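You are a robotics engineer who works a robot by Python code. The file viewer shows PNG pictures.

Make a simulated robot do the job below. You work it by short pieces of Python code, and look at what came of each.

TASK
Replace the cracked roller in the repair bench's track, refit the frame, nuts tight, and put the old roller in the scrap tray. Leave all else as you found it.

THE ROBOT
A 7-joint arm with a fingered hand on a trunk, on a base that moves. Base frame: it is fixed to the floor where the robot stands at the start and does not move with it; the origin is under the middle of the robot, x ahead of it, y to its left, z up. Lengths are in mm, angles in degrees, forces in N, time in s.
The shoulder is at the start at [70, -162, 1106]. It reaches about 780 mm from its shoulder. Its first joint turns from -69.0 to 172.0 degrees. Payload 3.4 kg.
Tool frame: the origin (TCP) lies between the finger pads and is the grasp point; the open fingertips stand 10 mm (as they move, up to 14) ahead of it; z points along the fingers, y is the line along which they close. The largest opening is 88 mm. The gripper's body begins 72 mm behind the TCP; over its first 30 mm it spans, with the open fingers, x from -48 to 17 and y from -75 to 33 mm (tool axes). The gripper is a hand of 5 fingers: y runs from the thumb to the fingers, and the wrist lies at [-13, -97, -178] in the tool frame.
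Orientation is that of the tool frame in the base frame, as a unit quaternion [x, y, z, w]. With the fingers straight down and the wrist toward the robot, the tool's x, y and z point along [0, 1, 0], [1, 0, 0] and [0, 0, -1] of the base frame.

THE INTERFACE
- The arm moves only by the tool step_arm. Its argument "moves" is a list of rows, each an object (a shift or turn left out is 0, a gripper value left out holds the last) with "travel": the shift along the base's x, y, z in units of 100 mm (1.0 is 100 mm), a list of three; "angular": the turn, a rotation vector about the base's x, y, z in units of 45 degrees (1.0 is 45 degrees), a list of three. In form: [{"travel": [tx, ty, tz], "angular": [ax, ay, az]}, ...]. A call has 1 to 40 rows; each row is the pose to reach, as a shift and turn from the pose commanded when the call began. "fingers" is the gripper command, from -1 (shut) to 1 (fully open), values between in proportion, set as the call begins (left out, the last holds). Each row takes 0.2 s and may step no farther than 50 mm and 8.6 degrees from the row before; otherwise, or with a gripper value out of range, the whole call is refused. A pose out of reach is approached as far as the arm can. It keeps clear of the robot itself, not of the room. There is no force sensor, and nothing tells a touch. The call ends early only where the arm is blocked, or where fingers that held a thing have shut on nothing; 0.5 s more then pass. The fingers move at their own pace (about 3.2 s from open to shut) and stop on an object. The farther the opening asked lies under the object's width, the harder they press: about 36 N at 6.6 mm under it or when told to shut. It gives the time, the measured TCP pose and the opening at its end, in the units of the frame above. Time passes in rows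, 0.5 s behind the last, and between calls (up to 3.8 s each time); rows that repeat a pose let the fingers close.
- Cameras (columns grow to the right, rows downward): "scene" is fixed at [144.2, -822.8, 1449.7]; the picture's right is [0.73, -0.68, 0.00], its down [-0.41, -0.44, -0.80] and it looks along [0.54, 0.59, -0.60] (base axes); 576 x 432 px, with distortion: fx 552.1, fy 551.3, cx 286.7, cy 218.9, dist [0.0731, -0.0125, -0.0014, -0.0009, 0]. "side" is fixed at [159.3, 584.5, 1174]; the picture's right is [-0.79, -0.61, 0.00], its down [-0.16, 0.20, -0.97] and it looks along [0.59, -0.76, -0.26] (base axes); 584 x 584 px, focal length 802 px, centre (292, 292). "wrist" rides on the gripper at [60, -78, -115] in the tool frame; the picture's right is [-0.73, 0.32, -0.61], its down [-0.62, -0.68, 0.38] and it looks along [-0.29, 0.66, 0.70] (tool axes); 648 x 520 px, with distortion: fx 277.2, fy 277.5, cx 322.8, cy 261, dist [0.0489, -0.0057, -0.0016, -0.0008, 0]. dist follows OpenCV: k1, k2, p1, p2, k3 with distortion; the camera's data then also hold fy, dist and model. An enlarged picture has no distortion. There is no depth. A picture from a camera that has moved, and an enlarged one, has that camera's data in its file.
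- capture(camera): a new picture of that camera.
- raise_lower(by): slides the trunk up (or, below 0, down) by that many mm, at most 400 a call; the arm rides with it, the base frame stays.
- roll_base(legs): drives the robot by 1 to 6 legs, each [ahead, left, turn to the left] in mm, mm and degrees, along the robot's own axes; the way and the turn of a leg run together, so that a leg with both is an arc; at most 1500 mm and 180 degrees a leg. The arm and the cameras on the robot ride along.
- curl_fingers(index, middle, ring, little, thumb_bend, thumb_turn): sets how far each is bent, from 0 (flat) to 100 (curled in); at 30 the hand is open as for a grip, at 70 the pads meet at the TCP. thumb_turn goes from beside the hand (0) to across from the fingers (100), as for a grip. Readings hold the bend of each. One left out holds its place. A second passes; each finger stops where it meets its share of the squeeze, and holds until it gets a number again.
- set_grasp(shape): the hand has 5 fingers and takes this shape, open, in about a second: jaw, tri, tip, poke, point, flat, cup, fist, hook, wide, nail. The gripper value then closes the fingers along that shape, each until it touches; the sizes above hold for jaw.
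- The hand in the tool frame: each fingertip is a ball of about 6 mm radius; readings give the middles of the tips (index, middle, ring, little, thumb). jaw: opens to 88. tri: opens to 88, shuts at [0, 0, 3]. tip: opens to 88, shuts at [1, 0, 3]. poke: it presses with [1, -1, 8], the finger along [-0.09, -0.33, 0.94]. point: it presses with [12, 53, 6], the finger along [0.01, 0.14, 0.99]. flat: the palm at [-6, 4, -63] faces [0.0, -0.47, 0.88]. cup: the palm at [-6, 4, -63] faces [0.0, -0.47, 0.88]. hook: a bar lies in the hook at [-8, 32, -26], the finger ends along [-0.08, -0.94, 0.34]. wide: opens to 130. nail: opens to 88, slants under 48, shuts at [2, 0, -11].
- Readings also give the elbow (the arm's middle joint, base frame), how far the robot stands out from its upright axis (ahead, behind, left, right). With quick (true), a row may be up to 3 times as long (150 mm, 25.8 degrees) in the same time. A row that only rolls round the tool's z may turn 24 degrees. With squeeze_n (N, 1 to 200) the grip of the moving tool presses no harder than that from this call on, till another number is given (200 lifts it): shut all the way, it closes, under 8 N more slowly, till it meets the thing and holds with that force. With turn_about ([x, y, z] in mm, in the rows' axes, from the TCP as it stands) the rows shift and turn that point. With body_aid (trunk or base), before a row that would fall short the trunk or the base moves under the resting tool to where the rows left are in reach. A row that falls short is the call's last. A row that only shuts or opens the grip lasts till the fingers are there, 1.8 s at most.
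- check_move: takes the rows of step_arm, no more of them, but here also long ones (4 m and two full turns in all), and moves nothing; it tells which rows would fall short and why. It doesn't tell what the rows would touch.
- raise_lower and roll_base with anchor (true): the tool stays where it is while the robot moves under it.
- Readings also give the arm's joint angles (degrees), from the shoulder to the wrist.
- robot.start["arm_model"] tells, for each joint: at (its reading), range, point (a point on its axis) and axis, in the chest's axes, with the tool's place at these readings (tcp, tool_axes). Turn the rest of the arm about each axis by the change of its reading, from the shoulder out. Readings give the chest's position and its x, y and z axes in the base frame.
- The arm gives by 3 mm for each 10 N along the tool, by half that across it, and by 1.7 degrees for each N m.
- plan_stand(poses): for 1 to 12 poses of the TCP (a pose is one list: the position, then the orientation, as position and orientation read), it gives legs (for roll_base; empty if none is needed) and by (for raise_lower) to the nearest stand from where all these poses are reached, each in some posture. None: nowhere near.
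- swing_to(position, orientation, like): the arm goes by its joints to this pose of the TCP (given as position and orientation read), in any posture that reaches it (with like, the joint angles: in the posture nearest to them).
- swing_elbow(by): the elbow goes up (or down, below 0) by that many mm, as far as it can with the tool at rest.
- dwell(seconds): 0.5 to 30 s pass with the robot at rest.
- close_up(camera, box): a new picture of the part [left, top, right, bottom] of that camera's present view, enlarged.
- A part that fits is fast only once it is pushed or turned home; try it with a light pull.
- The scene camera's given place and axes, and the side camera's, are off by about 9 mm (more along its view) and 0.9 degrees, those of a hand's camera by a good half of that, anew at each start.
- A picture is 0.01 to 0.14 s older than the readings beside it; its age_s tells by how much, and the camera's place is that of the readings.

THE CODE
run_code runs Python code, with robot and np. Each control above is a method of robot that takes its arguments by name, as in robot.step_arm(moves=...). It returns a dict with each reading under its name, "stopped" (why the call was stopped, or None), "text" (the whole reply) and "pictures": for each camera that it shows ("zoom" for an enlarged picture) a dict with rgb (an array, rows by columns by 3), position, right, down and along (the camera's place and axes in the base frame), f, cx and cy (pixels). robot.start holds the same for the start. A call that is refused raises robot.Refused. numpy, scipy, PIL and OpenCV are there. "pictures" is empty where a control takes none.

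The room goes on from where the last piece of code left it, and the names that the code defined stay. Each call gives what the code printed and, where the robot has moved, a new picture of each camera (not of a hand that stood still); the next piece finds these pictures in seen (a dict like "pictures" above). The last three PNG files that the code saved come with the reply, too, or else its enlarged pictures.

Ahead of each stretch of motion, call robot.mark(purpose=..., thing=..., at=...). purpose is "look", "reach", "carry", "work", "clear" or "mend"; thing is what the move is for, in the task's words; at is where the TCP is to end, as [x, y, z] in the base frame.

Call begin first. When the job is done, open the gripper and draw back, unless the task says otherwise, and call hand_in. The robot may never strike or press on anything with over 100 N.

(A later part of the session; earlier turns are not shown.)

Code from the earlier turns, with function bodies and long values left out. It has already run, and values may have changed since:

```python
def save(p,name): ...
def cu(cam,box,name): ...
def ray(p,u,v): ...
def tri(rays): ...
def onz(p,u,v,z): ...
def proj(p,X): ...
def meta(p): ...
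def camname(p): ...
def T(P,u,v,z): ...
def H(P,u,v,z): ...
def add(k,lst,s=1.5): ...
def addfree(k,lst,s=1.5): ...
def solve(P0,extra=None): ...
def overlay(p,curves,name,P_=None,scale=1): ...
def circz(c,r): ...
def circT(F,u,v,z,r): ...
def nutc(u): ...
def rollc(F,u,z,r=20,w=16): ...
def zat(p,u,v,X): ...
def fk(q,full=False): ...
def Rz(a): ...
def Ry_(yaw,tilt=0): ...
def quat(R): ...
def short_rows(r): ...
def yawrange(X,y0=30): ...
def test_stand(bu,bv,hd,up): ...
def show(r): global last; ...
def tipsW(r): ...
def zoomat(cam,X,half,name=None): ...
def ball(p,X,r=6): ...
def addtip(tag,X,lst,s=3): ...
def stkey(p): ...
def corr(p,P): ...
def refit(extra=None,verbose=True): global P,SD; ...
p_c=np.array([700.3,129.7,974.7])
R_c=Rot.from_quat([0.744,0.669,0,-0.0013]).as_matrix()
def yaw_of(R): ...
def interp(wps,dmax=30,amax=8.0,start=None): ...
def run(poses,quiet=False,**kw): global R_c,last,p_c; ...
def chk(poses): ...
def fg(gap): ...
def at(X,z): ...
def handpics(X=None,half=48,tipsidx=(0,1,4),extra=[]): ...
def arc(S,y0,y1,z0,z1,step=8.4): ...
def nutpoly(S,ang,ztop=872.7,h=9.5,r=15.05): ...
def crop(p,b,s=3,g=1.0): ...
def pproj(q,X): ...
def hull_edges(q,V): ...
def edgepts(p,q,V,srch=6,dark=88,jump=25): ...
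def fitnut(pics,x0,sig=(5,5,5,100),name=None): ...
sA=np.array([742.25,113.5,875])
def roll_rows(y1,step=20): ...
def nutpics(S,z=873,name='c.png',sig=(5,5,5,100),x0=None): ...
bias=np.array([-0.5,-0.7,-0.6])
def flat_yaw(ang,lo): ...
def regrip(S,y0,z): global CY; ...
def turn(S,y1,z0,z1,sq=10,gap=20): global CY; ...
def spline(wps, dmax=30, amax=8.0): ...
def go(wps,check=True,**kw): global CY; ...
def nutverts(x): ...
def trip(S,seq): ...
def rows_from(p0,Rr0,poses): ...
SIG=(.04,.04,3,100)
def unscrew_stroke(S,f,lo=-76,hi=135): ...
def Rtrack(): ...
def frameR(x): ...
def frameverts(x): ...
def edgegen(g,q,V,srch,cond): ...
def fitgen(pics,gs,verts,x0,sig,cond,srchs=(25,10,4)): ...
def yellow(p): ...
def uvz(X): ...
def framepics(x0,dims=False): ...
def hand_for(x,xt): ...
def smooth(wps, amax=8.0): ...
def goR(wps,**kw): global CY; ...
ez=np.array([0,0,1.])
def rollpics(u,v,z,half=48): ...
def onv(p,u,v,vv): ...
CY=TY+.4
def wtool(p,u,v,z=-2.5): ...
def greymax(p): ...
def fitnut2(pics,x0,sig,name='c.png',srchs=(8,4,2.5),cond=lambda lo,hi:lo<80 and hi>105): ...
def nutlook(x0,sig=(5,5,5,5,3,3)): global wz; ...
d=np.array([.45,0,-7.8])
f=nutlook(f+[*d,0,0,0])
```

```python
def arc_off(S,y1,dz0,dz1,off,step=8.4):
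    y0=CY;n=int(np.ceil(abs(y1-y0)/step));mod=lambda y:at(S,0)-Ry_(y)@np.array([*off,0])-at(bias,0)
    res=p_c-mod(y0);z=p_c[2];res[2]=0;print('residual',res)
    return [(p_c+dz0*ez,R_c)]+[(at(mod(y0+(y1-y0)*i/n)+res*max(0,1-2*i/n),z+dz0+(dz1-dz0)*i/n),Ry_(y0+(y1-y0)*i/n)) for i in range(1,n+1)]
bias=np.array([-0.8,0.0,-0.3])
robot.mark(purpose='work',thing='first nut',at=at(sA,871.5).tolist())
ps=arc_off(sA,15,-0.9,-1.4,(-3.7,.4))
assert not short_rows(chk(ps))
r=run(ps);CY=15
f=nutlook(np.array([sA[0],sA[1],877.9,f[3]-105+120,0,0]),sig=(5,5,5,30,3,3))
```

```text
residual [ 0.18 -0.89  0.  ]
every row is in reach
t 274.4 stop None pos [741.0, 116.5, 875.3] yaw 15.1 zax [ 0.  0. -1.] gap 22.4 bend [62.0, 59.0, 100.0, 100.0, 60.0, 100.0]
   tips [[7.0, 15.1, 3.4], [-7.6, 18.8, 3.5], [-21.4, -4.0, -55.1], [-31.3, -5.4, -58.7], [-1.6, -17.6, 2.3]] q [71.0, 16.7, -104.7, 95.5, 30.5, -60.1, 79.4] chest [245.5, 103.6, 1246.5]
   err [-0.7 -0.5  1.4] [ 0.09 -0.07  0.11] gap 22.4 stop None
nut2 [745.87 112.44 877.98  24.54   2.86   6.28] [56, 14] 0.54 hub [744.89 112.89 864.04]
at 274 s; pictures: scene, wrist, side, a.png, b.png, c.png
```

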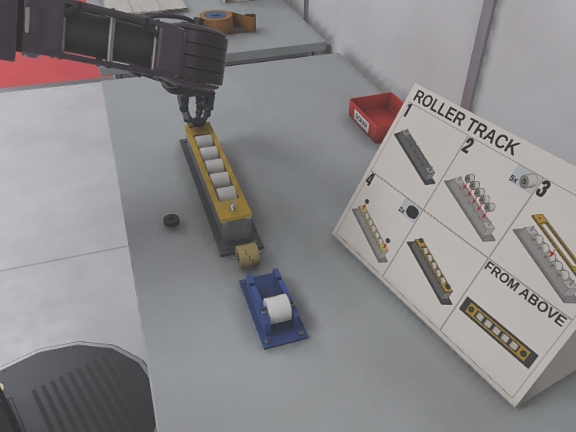

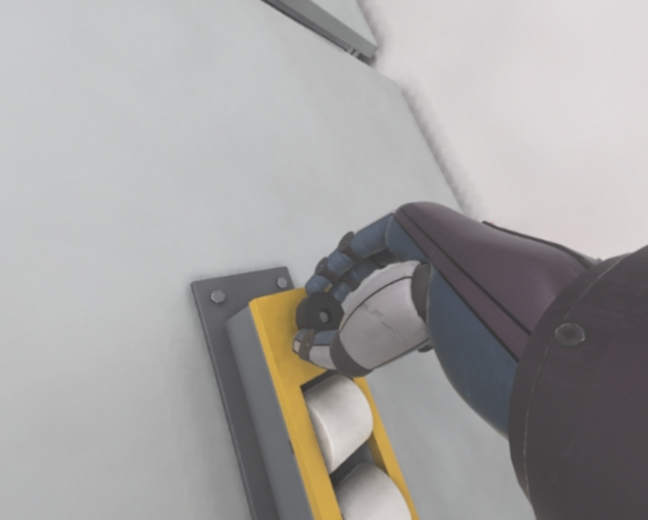

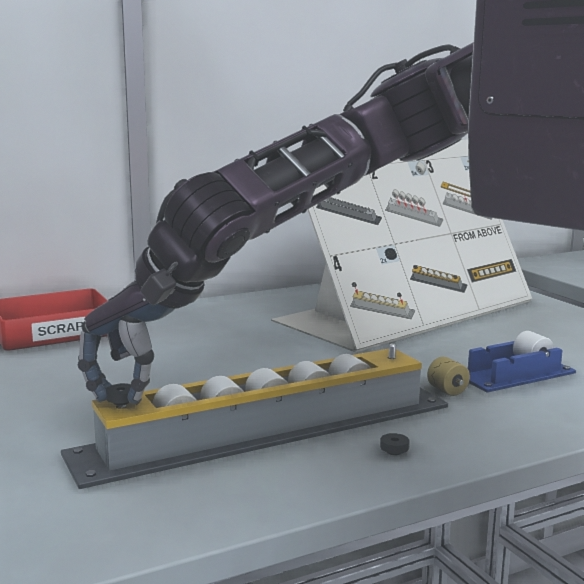

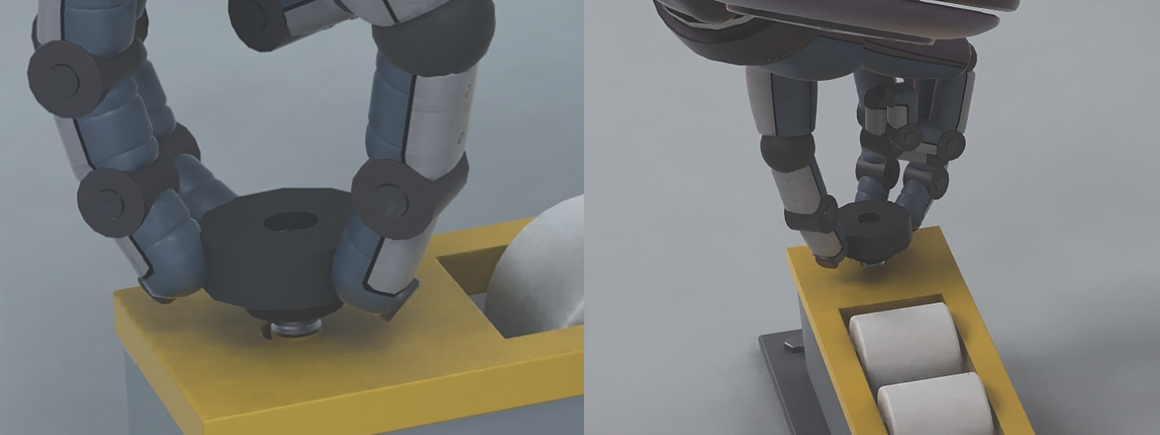

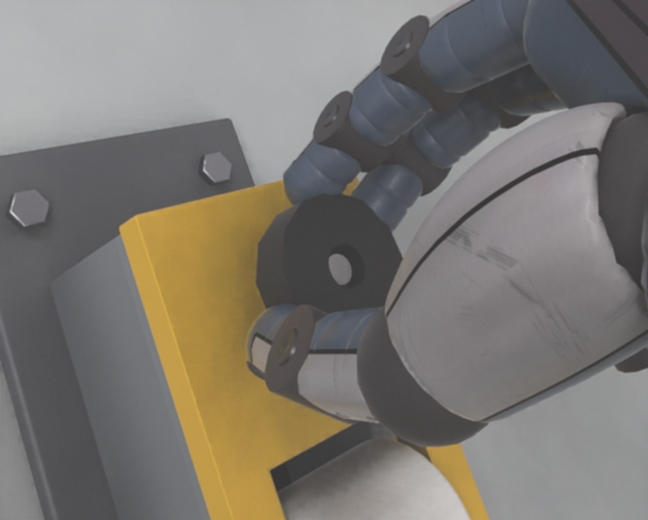

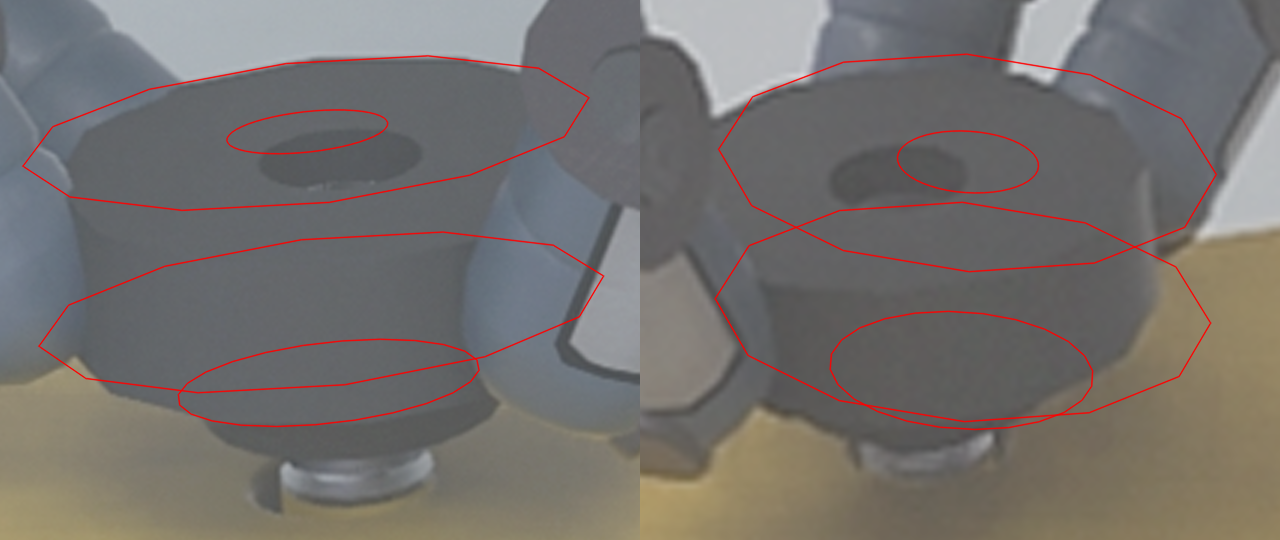

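```python
f,_=nutpics(sA,877.8,sig=SIG)
ps=arc_off(sA,-70,0,-.3,(-3.7,.4))[1:]
assert not short_rows(chk(ps))
r=run(ps);CY=-70
f,_=nutpics(sA,f[2]-.3,sig=SIG)
```

```text
nut (array([742.25, 113.5 , 877.89,  24.18]), [129, 49], 0.23367292823198482)
residual [0. 0. 0.]
every row is in reach
t 277.0 stop None pos [746.7, 115.7, 873.7] yaw -70.1 zax [ 0. -0. -1.] gap 22.2 bend [62.0, 59.0, 100.0, 100.0, 60.0, 100.0]
   tips [[7.0, 15.1, 3.4], [-7.7, 19.0, 3.1], [-21.4, -4.0, -55.1], [-31.3, -5.4, -58.7], [-0.7, -16.6, 2.4]] q [86.2, -17.9, -134.1, 60.5, 86.2, -81.3, 147.0] chest [244.3, 103.6, 1245.6]
   err [0.3 0.6 0.1] [-0.23 -0.04 -0.08] gap 22.2 stop None
nut (array([742.25, 113.5 , 877.58,  27.66]), [114, 62], 0.3394130963392996)
at 277 s; pictures: scene, wrist, side, a.png, b.png, c.png
```

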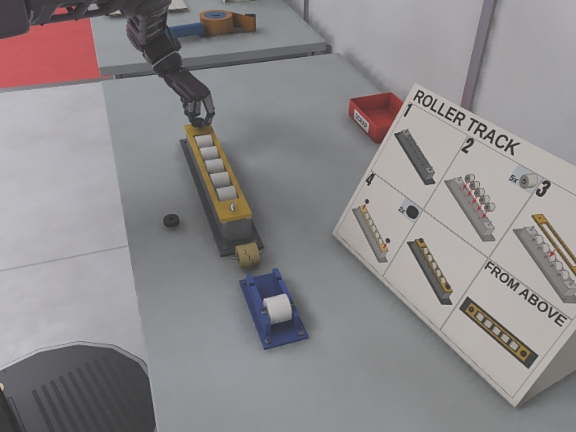

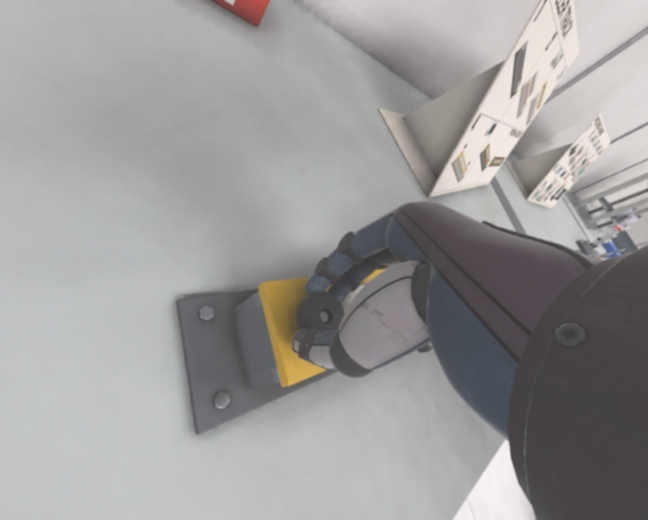

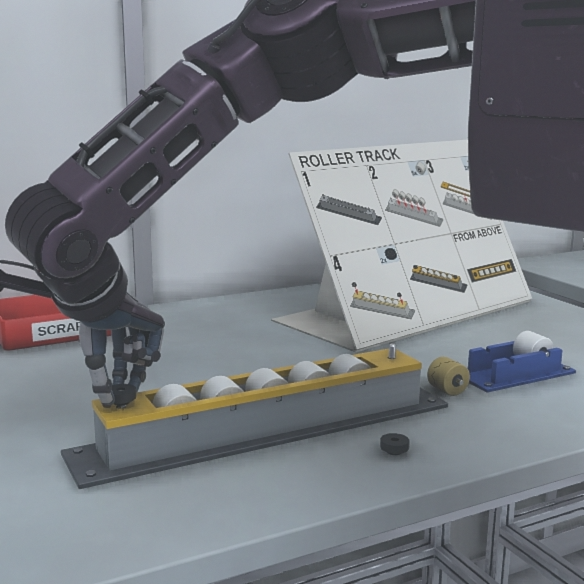

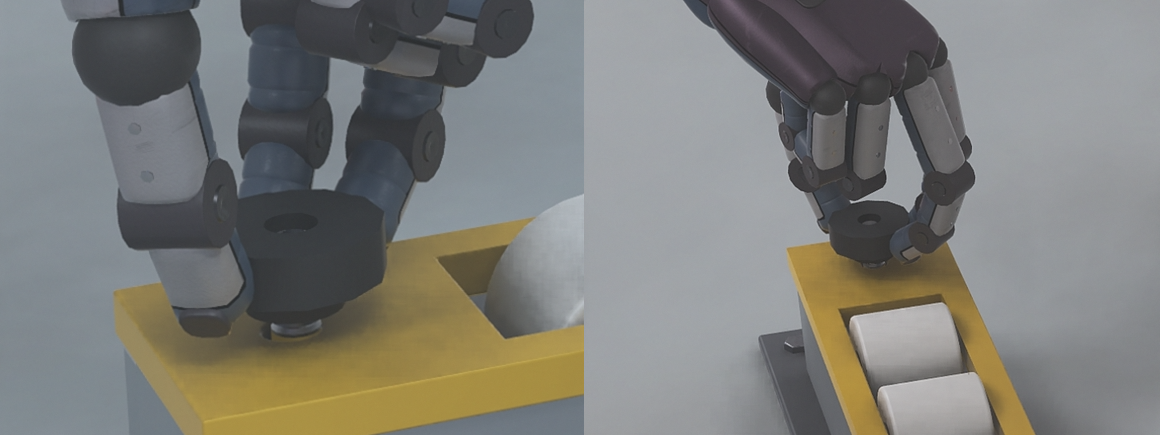

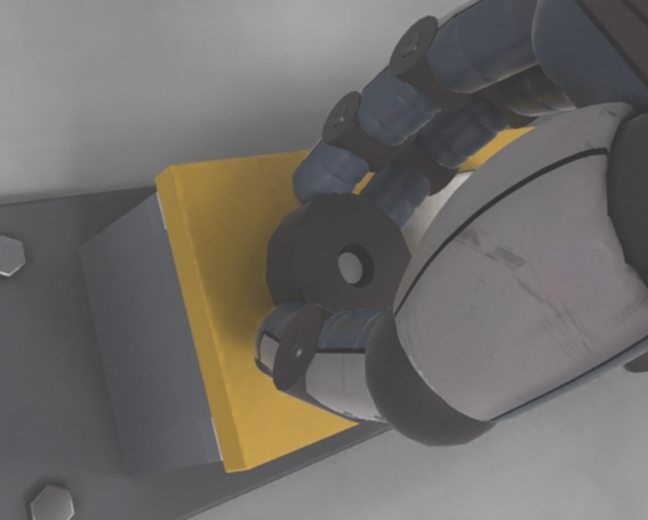

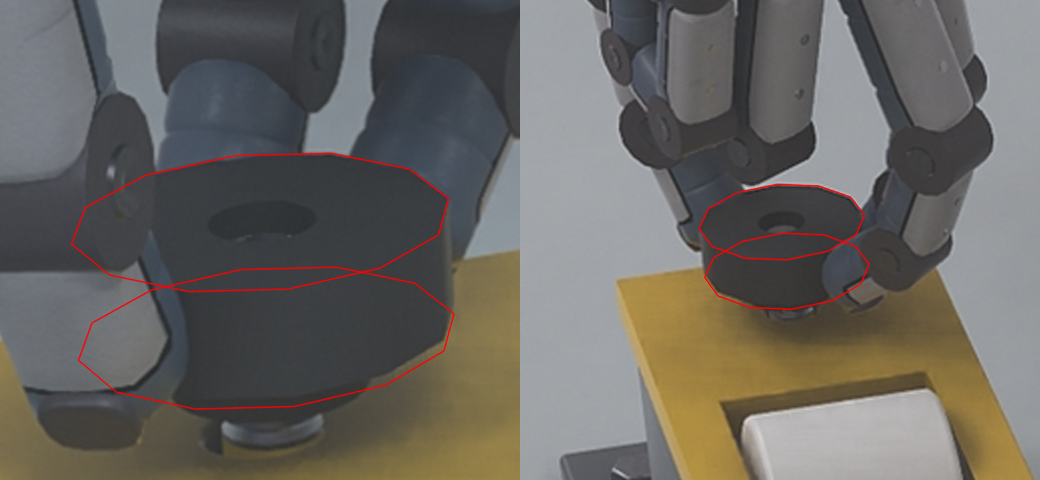

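```python
bias=np.array([-0.6,-0.4,-0.4])
def screw_stroke(S,f,lo,hi,y1=None,sq=10,gap=20):
    y0=min(hi,flat_yaw(f[3],hi+9-30));z0=f[2]-2.0
    if y1 is None: y1=lo
    drop=(y0-y1)/360*1.25
    while short_rows(robot.check_move(moves=rows_from(p_c,R_c,[(at(S,z0),Ry_(a)) for a in (20,y0+1,20,y1-1)]))):
        y0-=3;print('shorter',y0);assert y0>115
    regrip(S,y0,z0);r=turn(S,y1,z0,z0-drop,sq=sq,gap=gap)
    g,_=nutpics(S,f[2]-drop,sig=SIG);print('stroke',round(y0),round(y1),'drop',round(f[2]-g[2],2),'expected',round(drop,2))
    return g,(abs(f[2]-g[2]-drop)<.3 and r['finger_gap']>18)
for i in range(5):
    f,ok=screw_stroke(sA,f,-74,135)
    if not ok: break
```

```text
err [-1.1  2.2 -0.9] [ 0.15 -0.07  0.27] gap 42.3 stop None
   err [-2.  -1.7 -0.7] [-0.23 -0.03 -0.37] gap 21.7 stop None
   tips [[7.9, 17.2, 3.3], [-8.2, 15.1, 3.3], [0.7, -19.1, 2.0]] t 288.6
nut (array([742.26, 113.51, 876.87,  28.17]), [87, 64], 0.33076973814598887)
stroke 133 -74 drop 0.71 expected 0.72
   err [-0.5  0.7 -0.2] [0.11 0.04 0.01] gap 42.0 stop None
   err [-0.8 -0.4  0.1] [-0.49  0.16 -0.13] gap 20.1 stop None
   tips [[7.9, 16.1, 4.0], [-7.2, 17.0, 3.4], [0.3, -17.7, 2.4]] t 299.6
nut (array([742.25, 113.5 , 876.16,   3.12]), [78, 56], 0.14882817164219375)
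stroke 133 -74 drop 0.71 expected 0.72
   err [-1.2  0.6  0.5] [ 0.29  0.49 -0.33] gap 42.3 stop None
   err [-2.1 -0.4  0.3] [-0.49  0.16 -0.02] gap 22.8 stop None
   tips [[7.1, 16.5, 2.6], [-6.6, 16.0, 2.7], [-0.4, -18.3, 1.6]] t 310.7
nut (array([742.25, 113.5 , 875.43,   7.8 ]), [80, 59], 0.326585532127865)
stroke 135 -74 drop 0.73 expected 0.73
   err [-0.1  1.5  0.1] [ 0.32  0.13 -0.08] gap 42.4 stop None
   err [-0.4  0.3  0.8] [-0.18  0.44  0.1 ] gap 22.6 stop None
   tips [[8.1, 16.7, 4.2], [-6.7, 17.2, 2.0], [-0.7, -17.8, 1.4]] t 321.9
nut (array([742.25, 113.5 , 874.78,  14.7 ]), [67, 53], 0.1344990052327688)
stroke 135 -74 drop 0.65 expected 0.73
   err [-1.1  0.5  1.4] [ 0.13  0.39 -0.16] gap 42.2 stop None
   err [-0.6 -0.1  1.7] [-0.11 -0.02 -0.02] gap 23.1 stop None
   tips [[7.3, 17.4, 2.8], [-8.2, 16.1, 2.6], [-0.5, -18.1, 2.3]] t 333.4
nut (array([742.26, 113.5 , 874.08,  27.9 ]), [58, 60], 0.17070523023789974)
stroke 120 -74 drop 0.71 expected 0.67
at 333 s; pictures: scene, wrist, side, a.png, b.png, c.png
```

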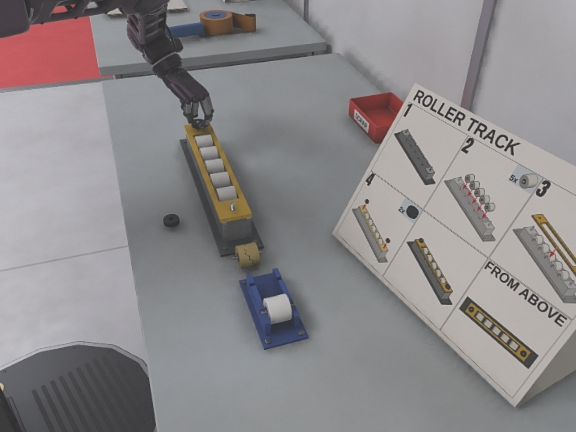

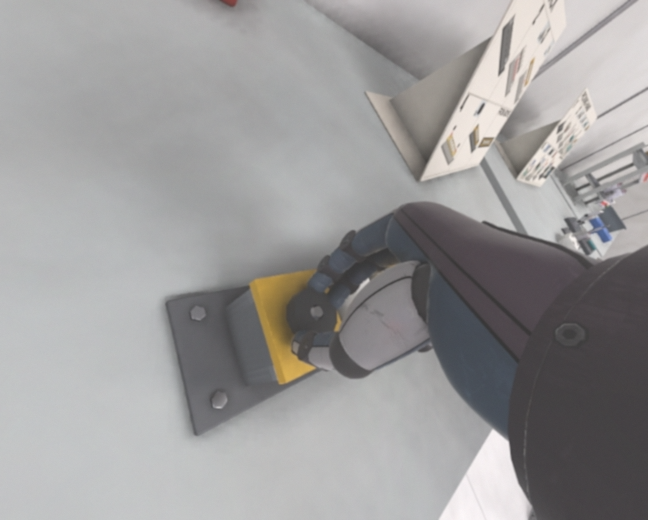

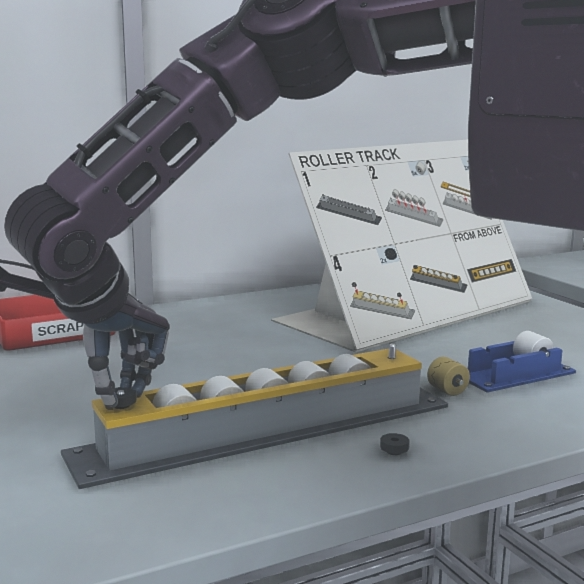

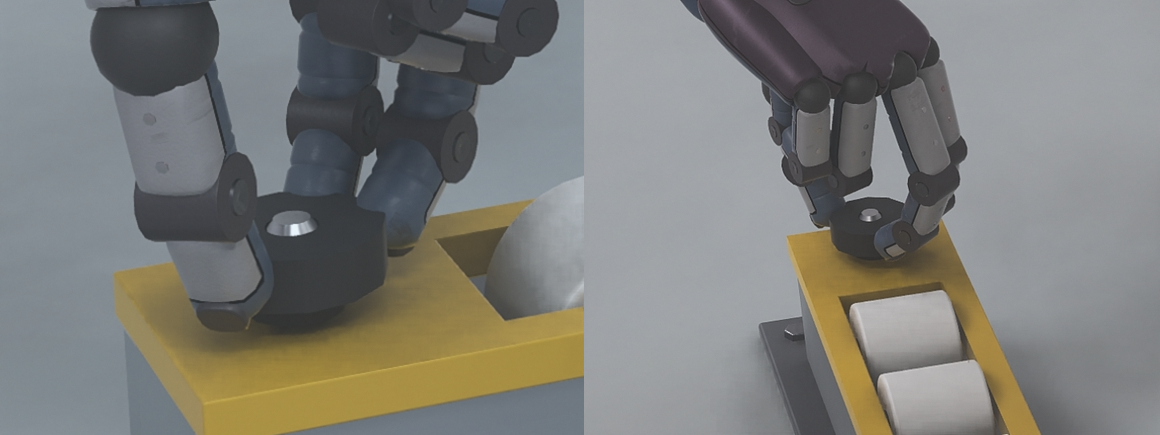

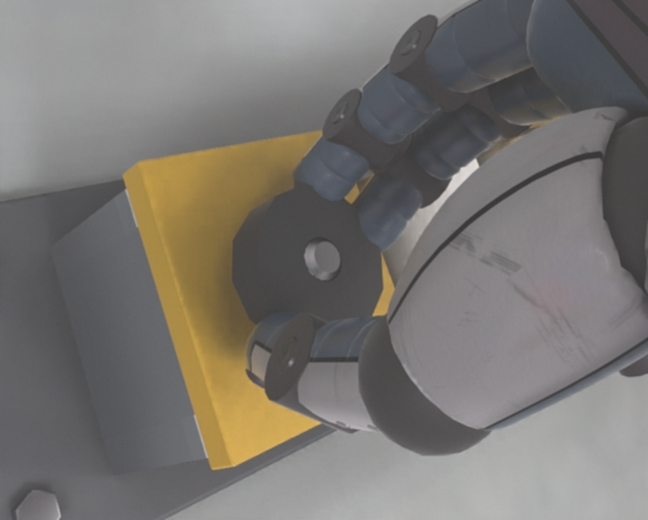

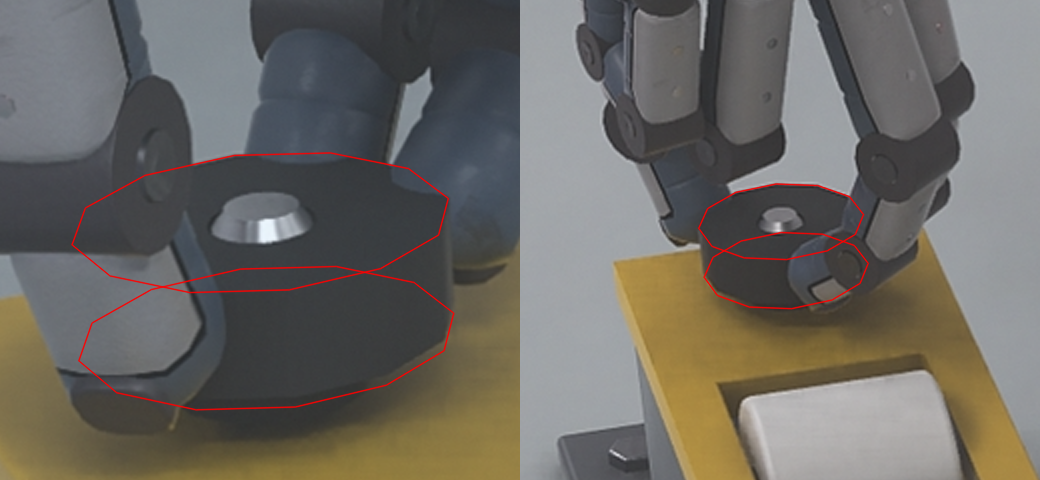

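```python
bias=np.array([-0.7,-0.1,0.1])
f,ok=screw_stroke(sA,f,-74,135,y1=-35)
assert ok
y0=flat_yaw(f[3],55);regrip(sA,y0,f[2]-2.3)
rem=(f[2]-873.29)/1.25*360;print('remaining',rem,'y0',y0)
f0=f.copy()
r=turn(sA,y0-rem,f[2]-2.3,871.0,sq=15,gap=19)
f,_=nutpics(sA,873.3,sig=SIG);print('hand turned',rem,'nut lag',(f[3]-(f0[3]-rem)+15)%30-15)
```

```text
err [-0.9  1.8  0.3] [0.02 0.26 0.02] gap 42.7 stop None
   err [-0.7 -0.2 -0.5] [-0.26 -0.   -0.13] gap 23.2 stop None
   tips [[6.8, 17.6, 3.1], [-7.2, 17.6, 2.8], [1.1, -18.1, 2.7]] t 343.4
nut (array([742.24, 113.44, 873.52,  10.32]), [134, 54], 0.15474818243075816)
stroke 133 -35 drop 0.56 expected 0.58
   err [-0.6  0.7  0.9] [ 0.15 -0.29  0.24] gap 41.0 stop None
remaining 65.9018983639362 y0 55.31518001544671
   err [-0.5  0.7  1.3] [0.01 0.16 0.04] gap 19.0 stop None
   tips [[7.7, 15.8, 3.9], [-6.8, 16.6, 4.0], [0.0, -18.6, 3.2]] t 349.2
nut (array([742.25, 113.5 , 873.27,   5.75]), [45, 43], 0.08521165819198018)
hand turned 65.9018983639362 nut lag 1.3350747171937627
at 349 s; pictures: scene, wrist, side, a.png, b.png, c.png
```

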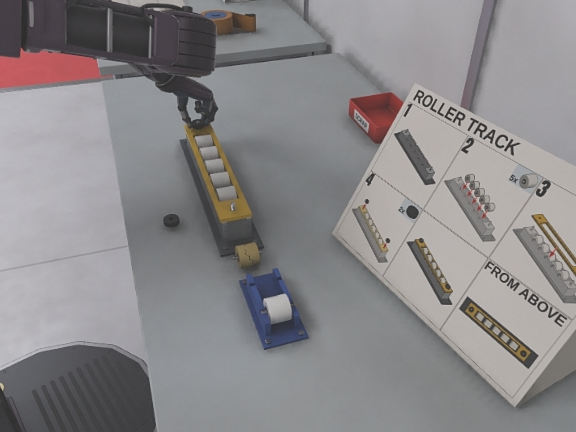

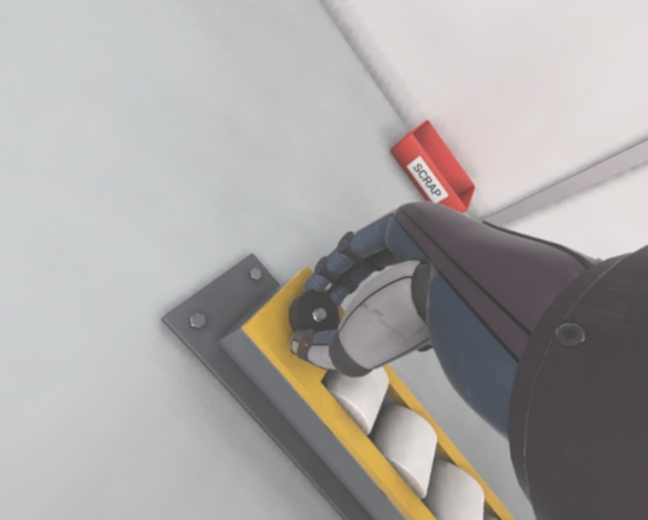

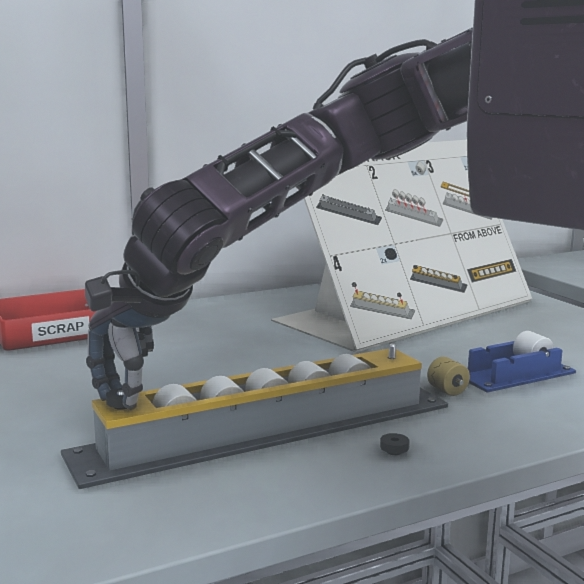

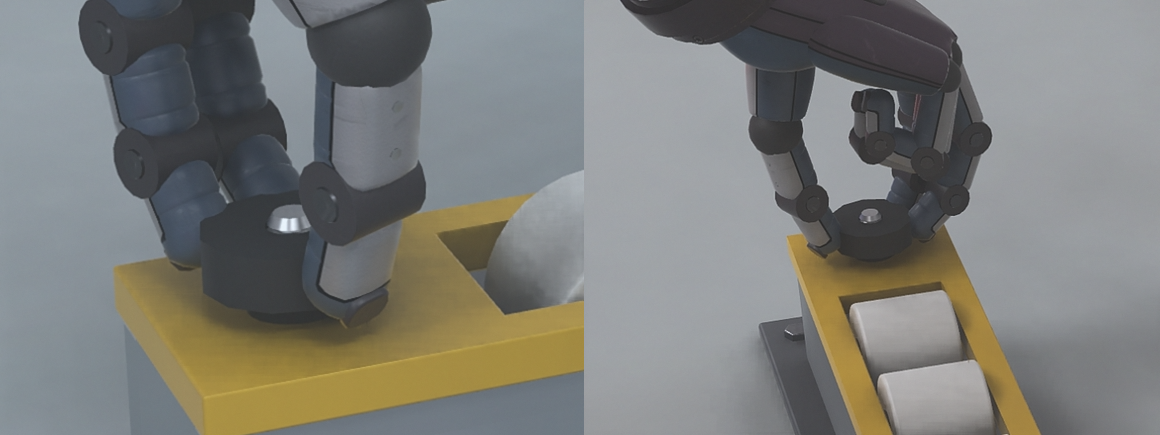

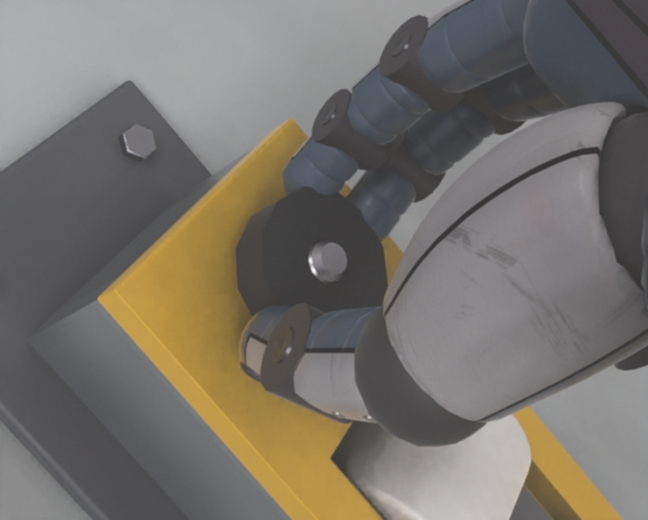

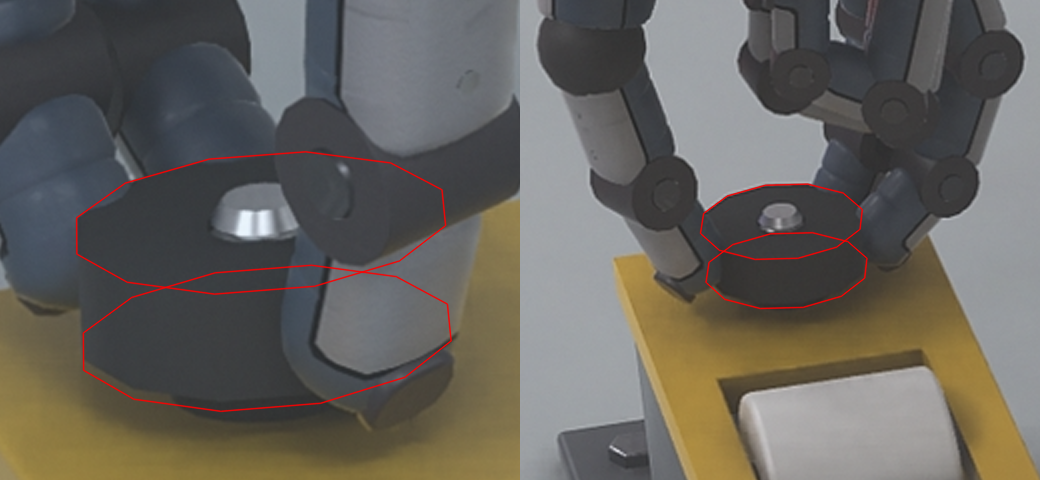

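```python
def more(S,deg,z=871.0,**kw):
    global CY,f
    f0=f.copy();r=run(arc(S,CY,CY-deg,z,z,step=5),quiet=True,**kw);CY-=deg
    print('   tips',[r['fingertips'][i] for i in (0,1,4)],'yaw',CY)
    f,_=nutpics(S,f0[2]-.03,sig=SIG);t=(f0[3]-f[3]+4)%30-4;print('hand',deg,'nut turned',t);return t
t=more(sA,20)
```

```text
err [-0.2  0.7  0.7] [ 0.11 -0.2  -0.08] gap 21.3 stop None
   tips [[7.1, 15.6, 2.4], [-8.5, 16.8, 3.0], [0.6, -18.7, 1.9]] yaw -30.58671834848949
nut (array([742.24, 113.48, 873.21,  15.12]), [122, 48], 0.14914531623821325)
hand 20 nut turned 20.6310945838946
at 351 s; pictures: scene, wrist, side, a.png, b.png, c.png
```

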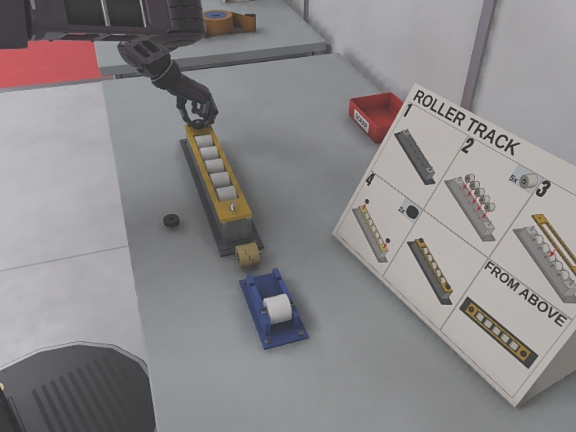

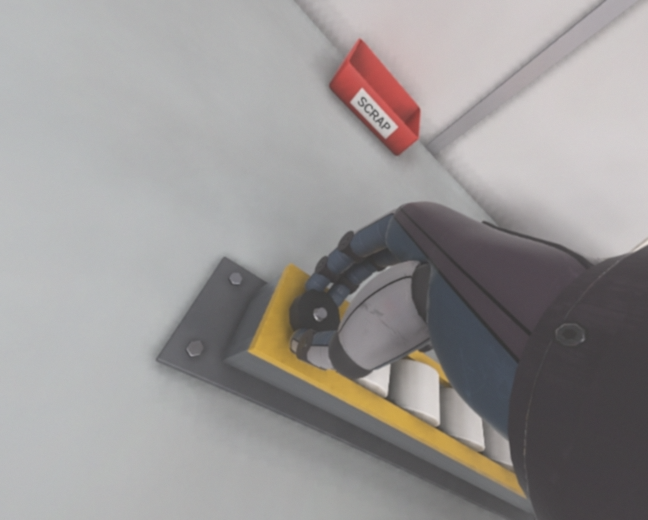

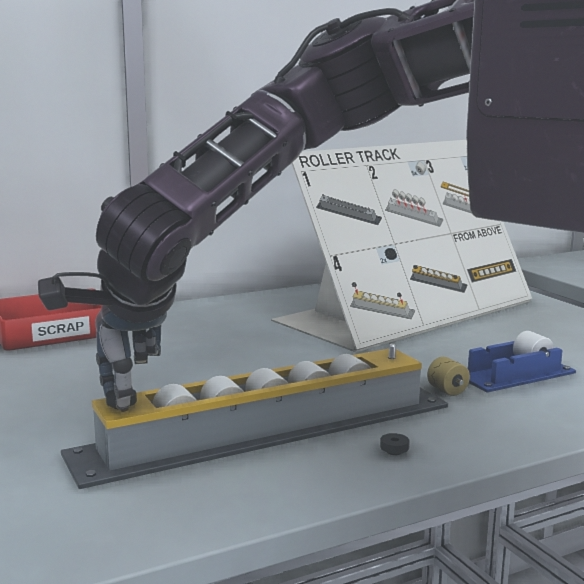

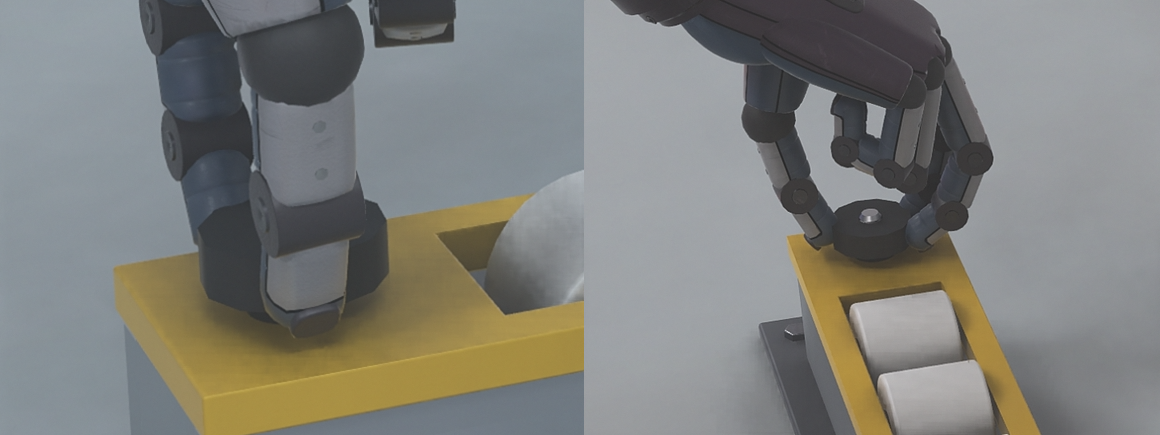

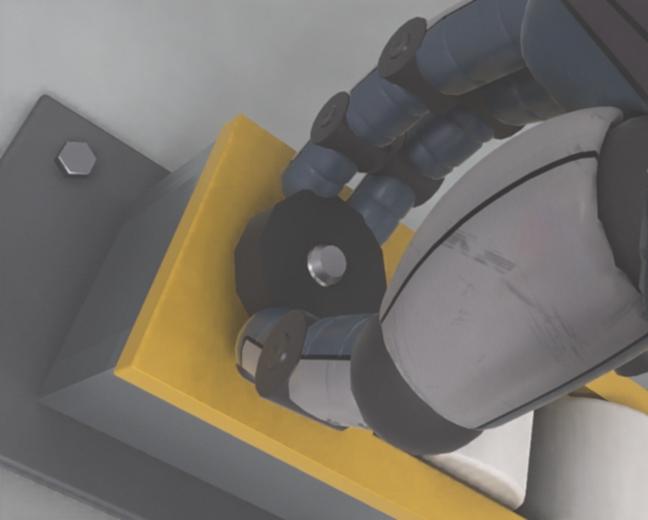

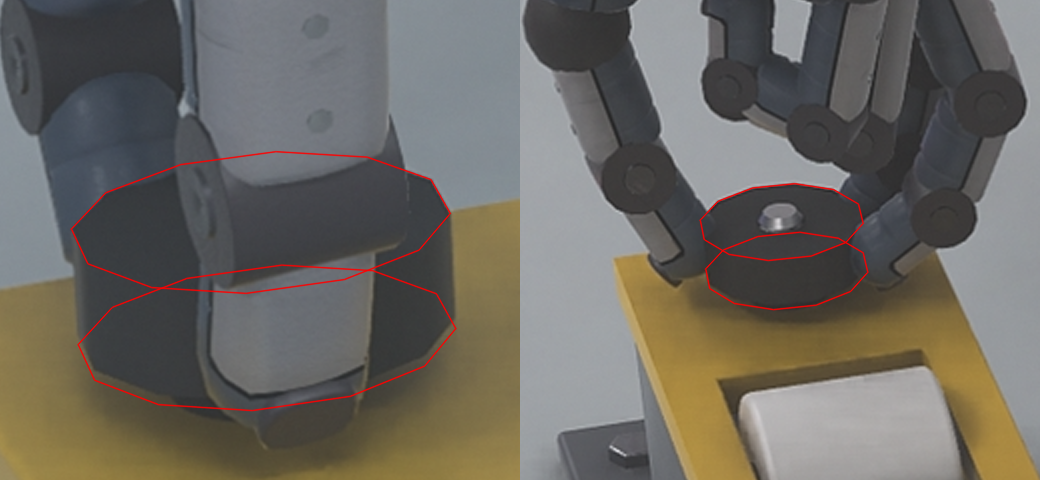

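```python
t=more(sA,20)
if t>16: t=more(sA,20)
```

```text
err [-0.2  0.8  0.7] [ 0.15 -0.07  0.1 ] gap 20.6 stop None
   tips [[8.3, 16.0, 2.3], [-8.5, 16.8, 3.0], [-0.1, -16.7, 2.8]] yaw -50.58671834848949
nut (array([742.24, 113.48, 873.16,  27.93]), [140, 52], 0.21529339357801724)
hand 20 nut turned 17.188419725586503
   err [-0.2  0.8  0.6] [-0.09 -0.13  0.62] gap 20.4 stop None
   tips [[9.1, 16.8, 3.4], [-8.0, 17.8, 4.0], [-1.3, -17.2, 2.1]] yaw -70.58671834848948
nut (array([742.25, 113.5 , 873.12,  15.69]), [63, 56], 0.1968126055853645)
hand 20 nut turned 12.234187093123936
at 354 s; pictures: scene, wrist, side, a.png, b.png, c.png
```

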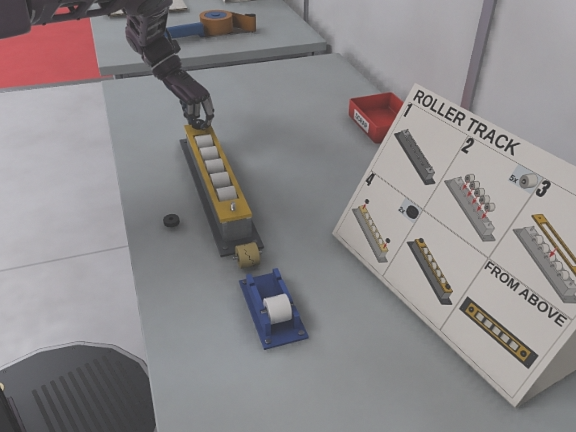

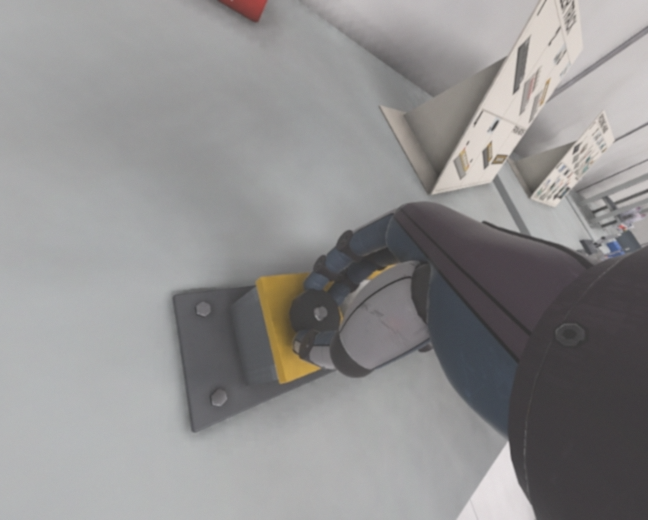

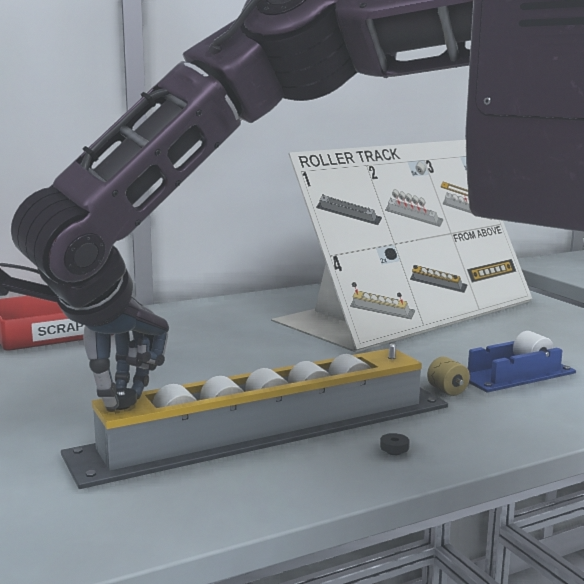

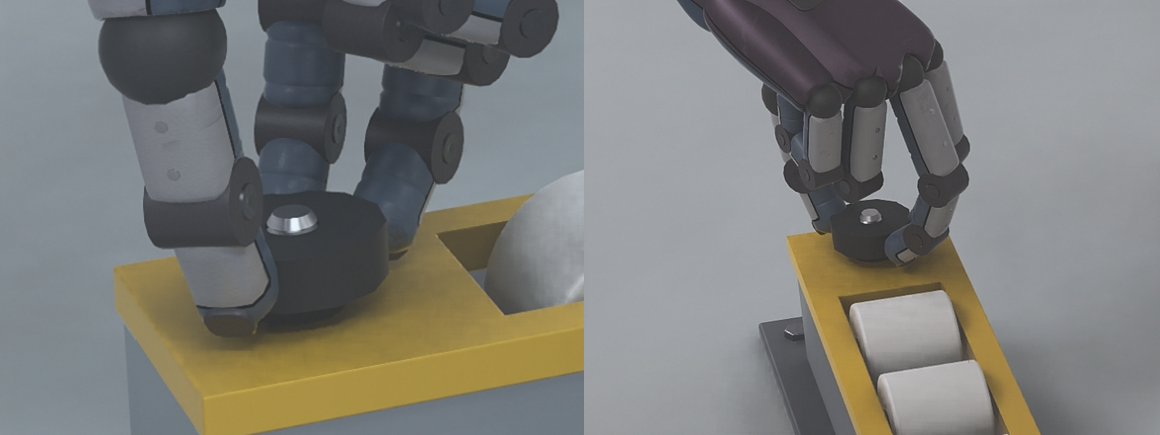

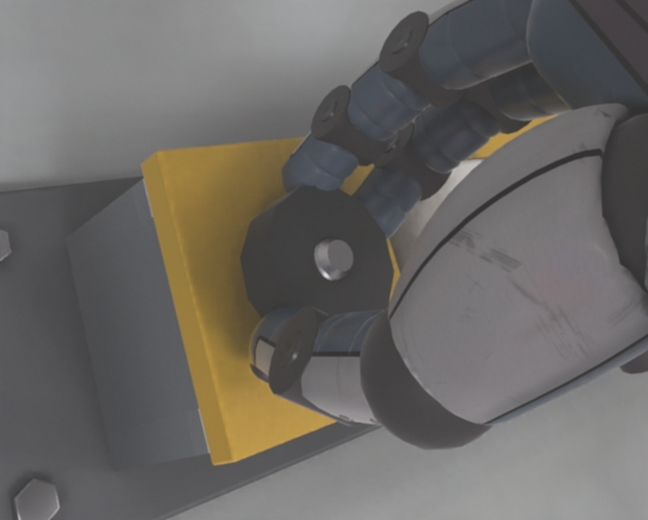

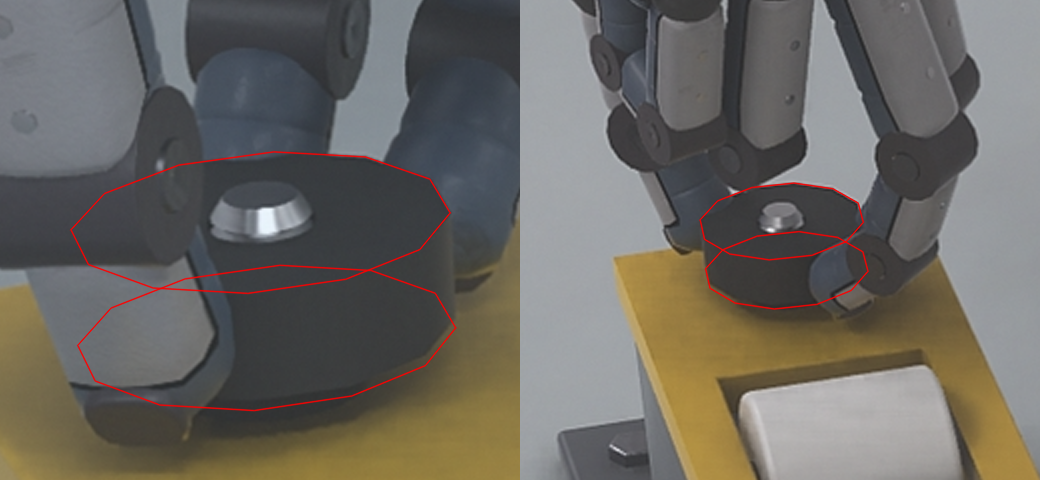

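```python
y0=flat_yaw(f[3],-15);regrip(sA,y0,870.6)
f,_=nutpics(sA,873.1,sig=SIG);print(y0)
f0=f.copy();r=turn(sA,y0-20,870.6,870.6,sq=16,gap=19)
f,_=nutpics(sA,873.1,sig=SIG);print('nut turned',(f0[3]-f[3]+4)%30-4)
```

```text
err [-0.2  1.2  0.1] [-0.08 -0.08 -0.05] gap 43.0 stop None
nut (array([742.24, 113.5 , 873.25,  15.41]), [88, 80], 0.12229911898862156)
0.694654966099236
   err [-1.   3.5  0.3] [ 0.04 -0.25  0.18] gap 21.2 stop None
   tips [[7.2, 15.4, 3.2], [-7.1, 17.7, 2.7], [-2.4, -16.9, 2.4]] t 359.0
nut (array([742.24, 113.49, 873.13,  16.72]), [67, 39], 0.15197694729067734)
nut turned -1.314537676144738
at 359 s; pictures: scene, wrist, side, a.png, b.png, c.png
```

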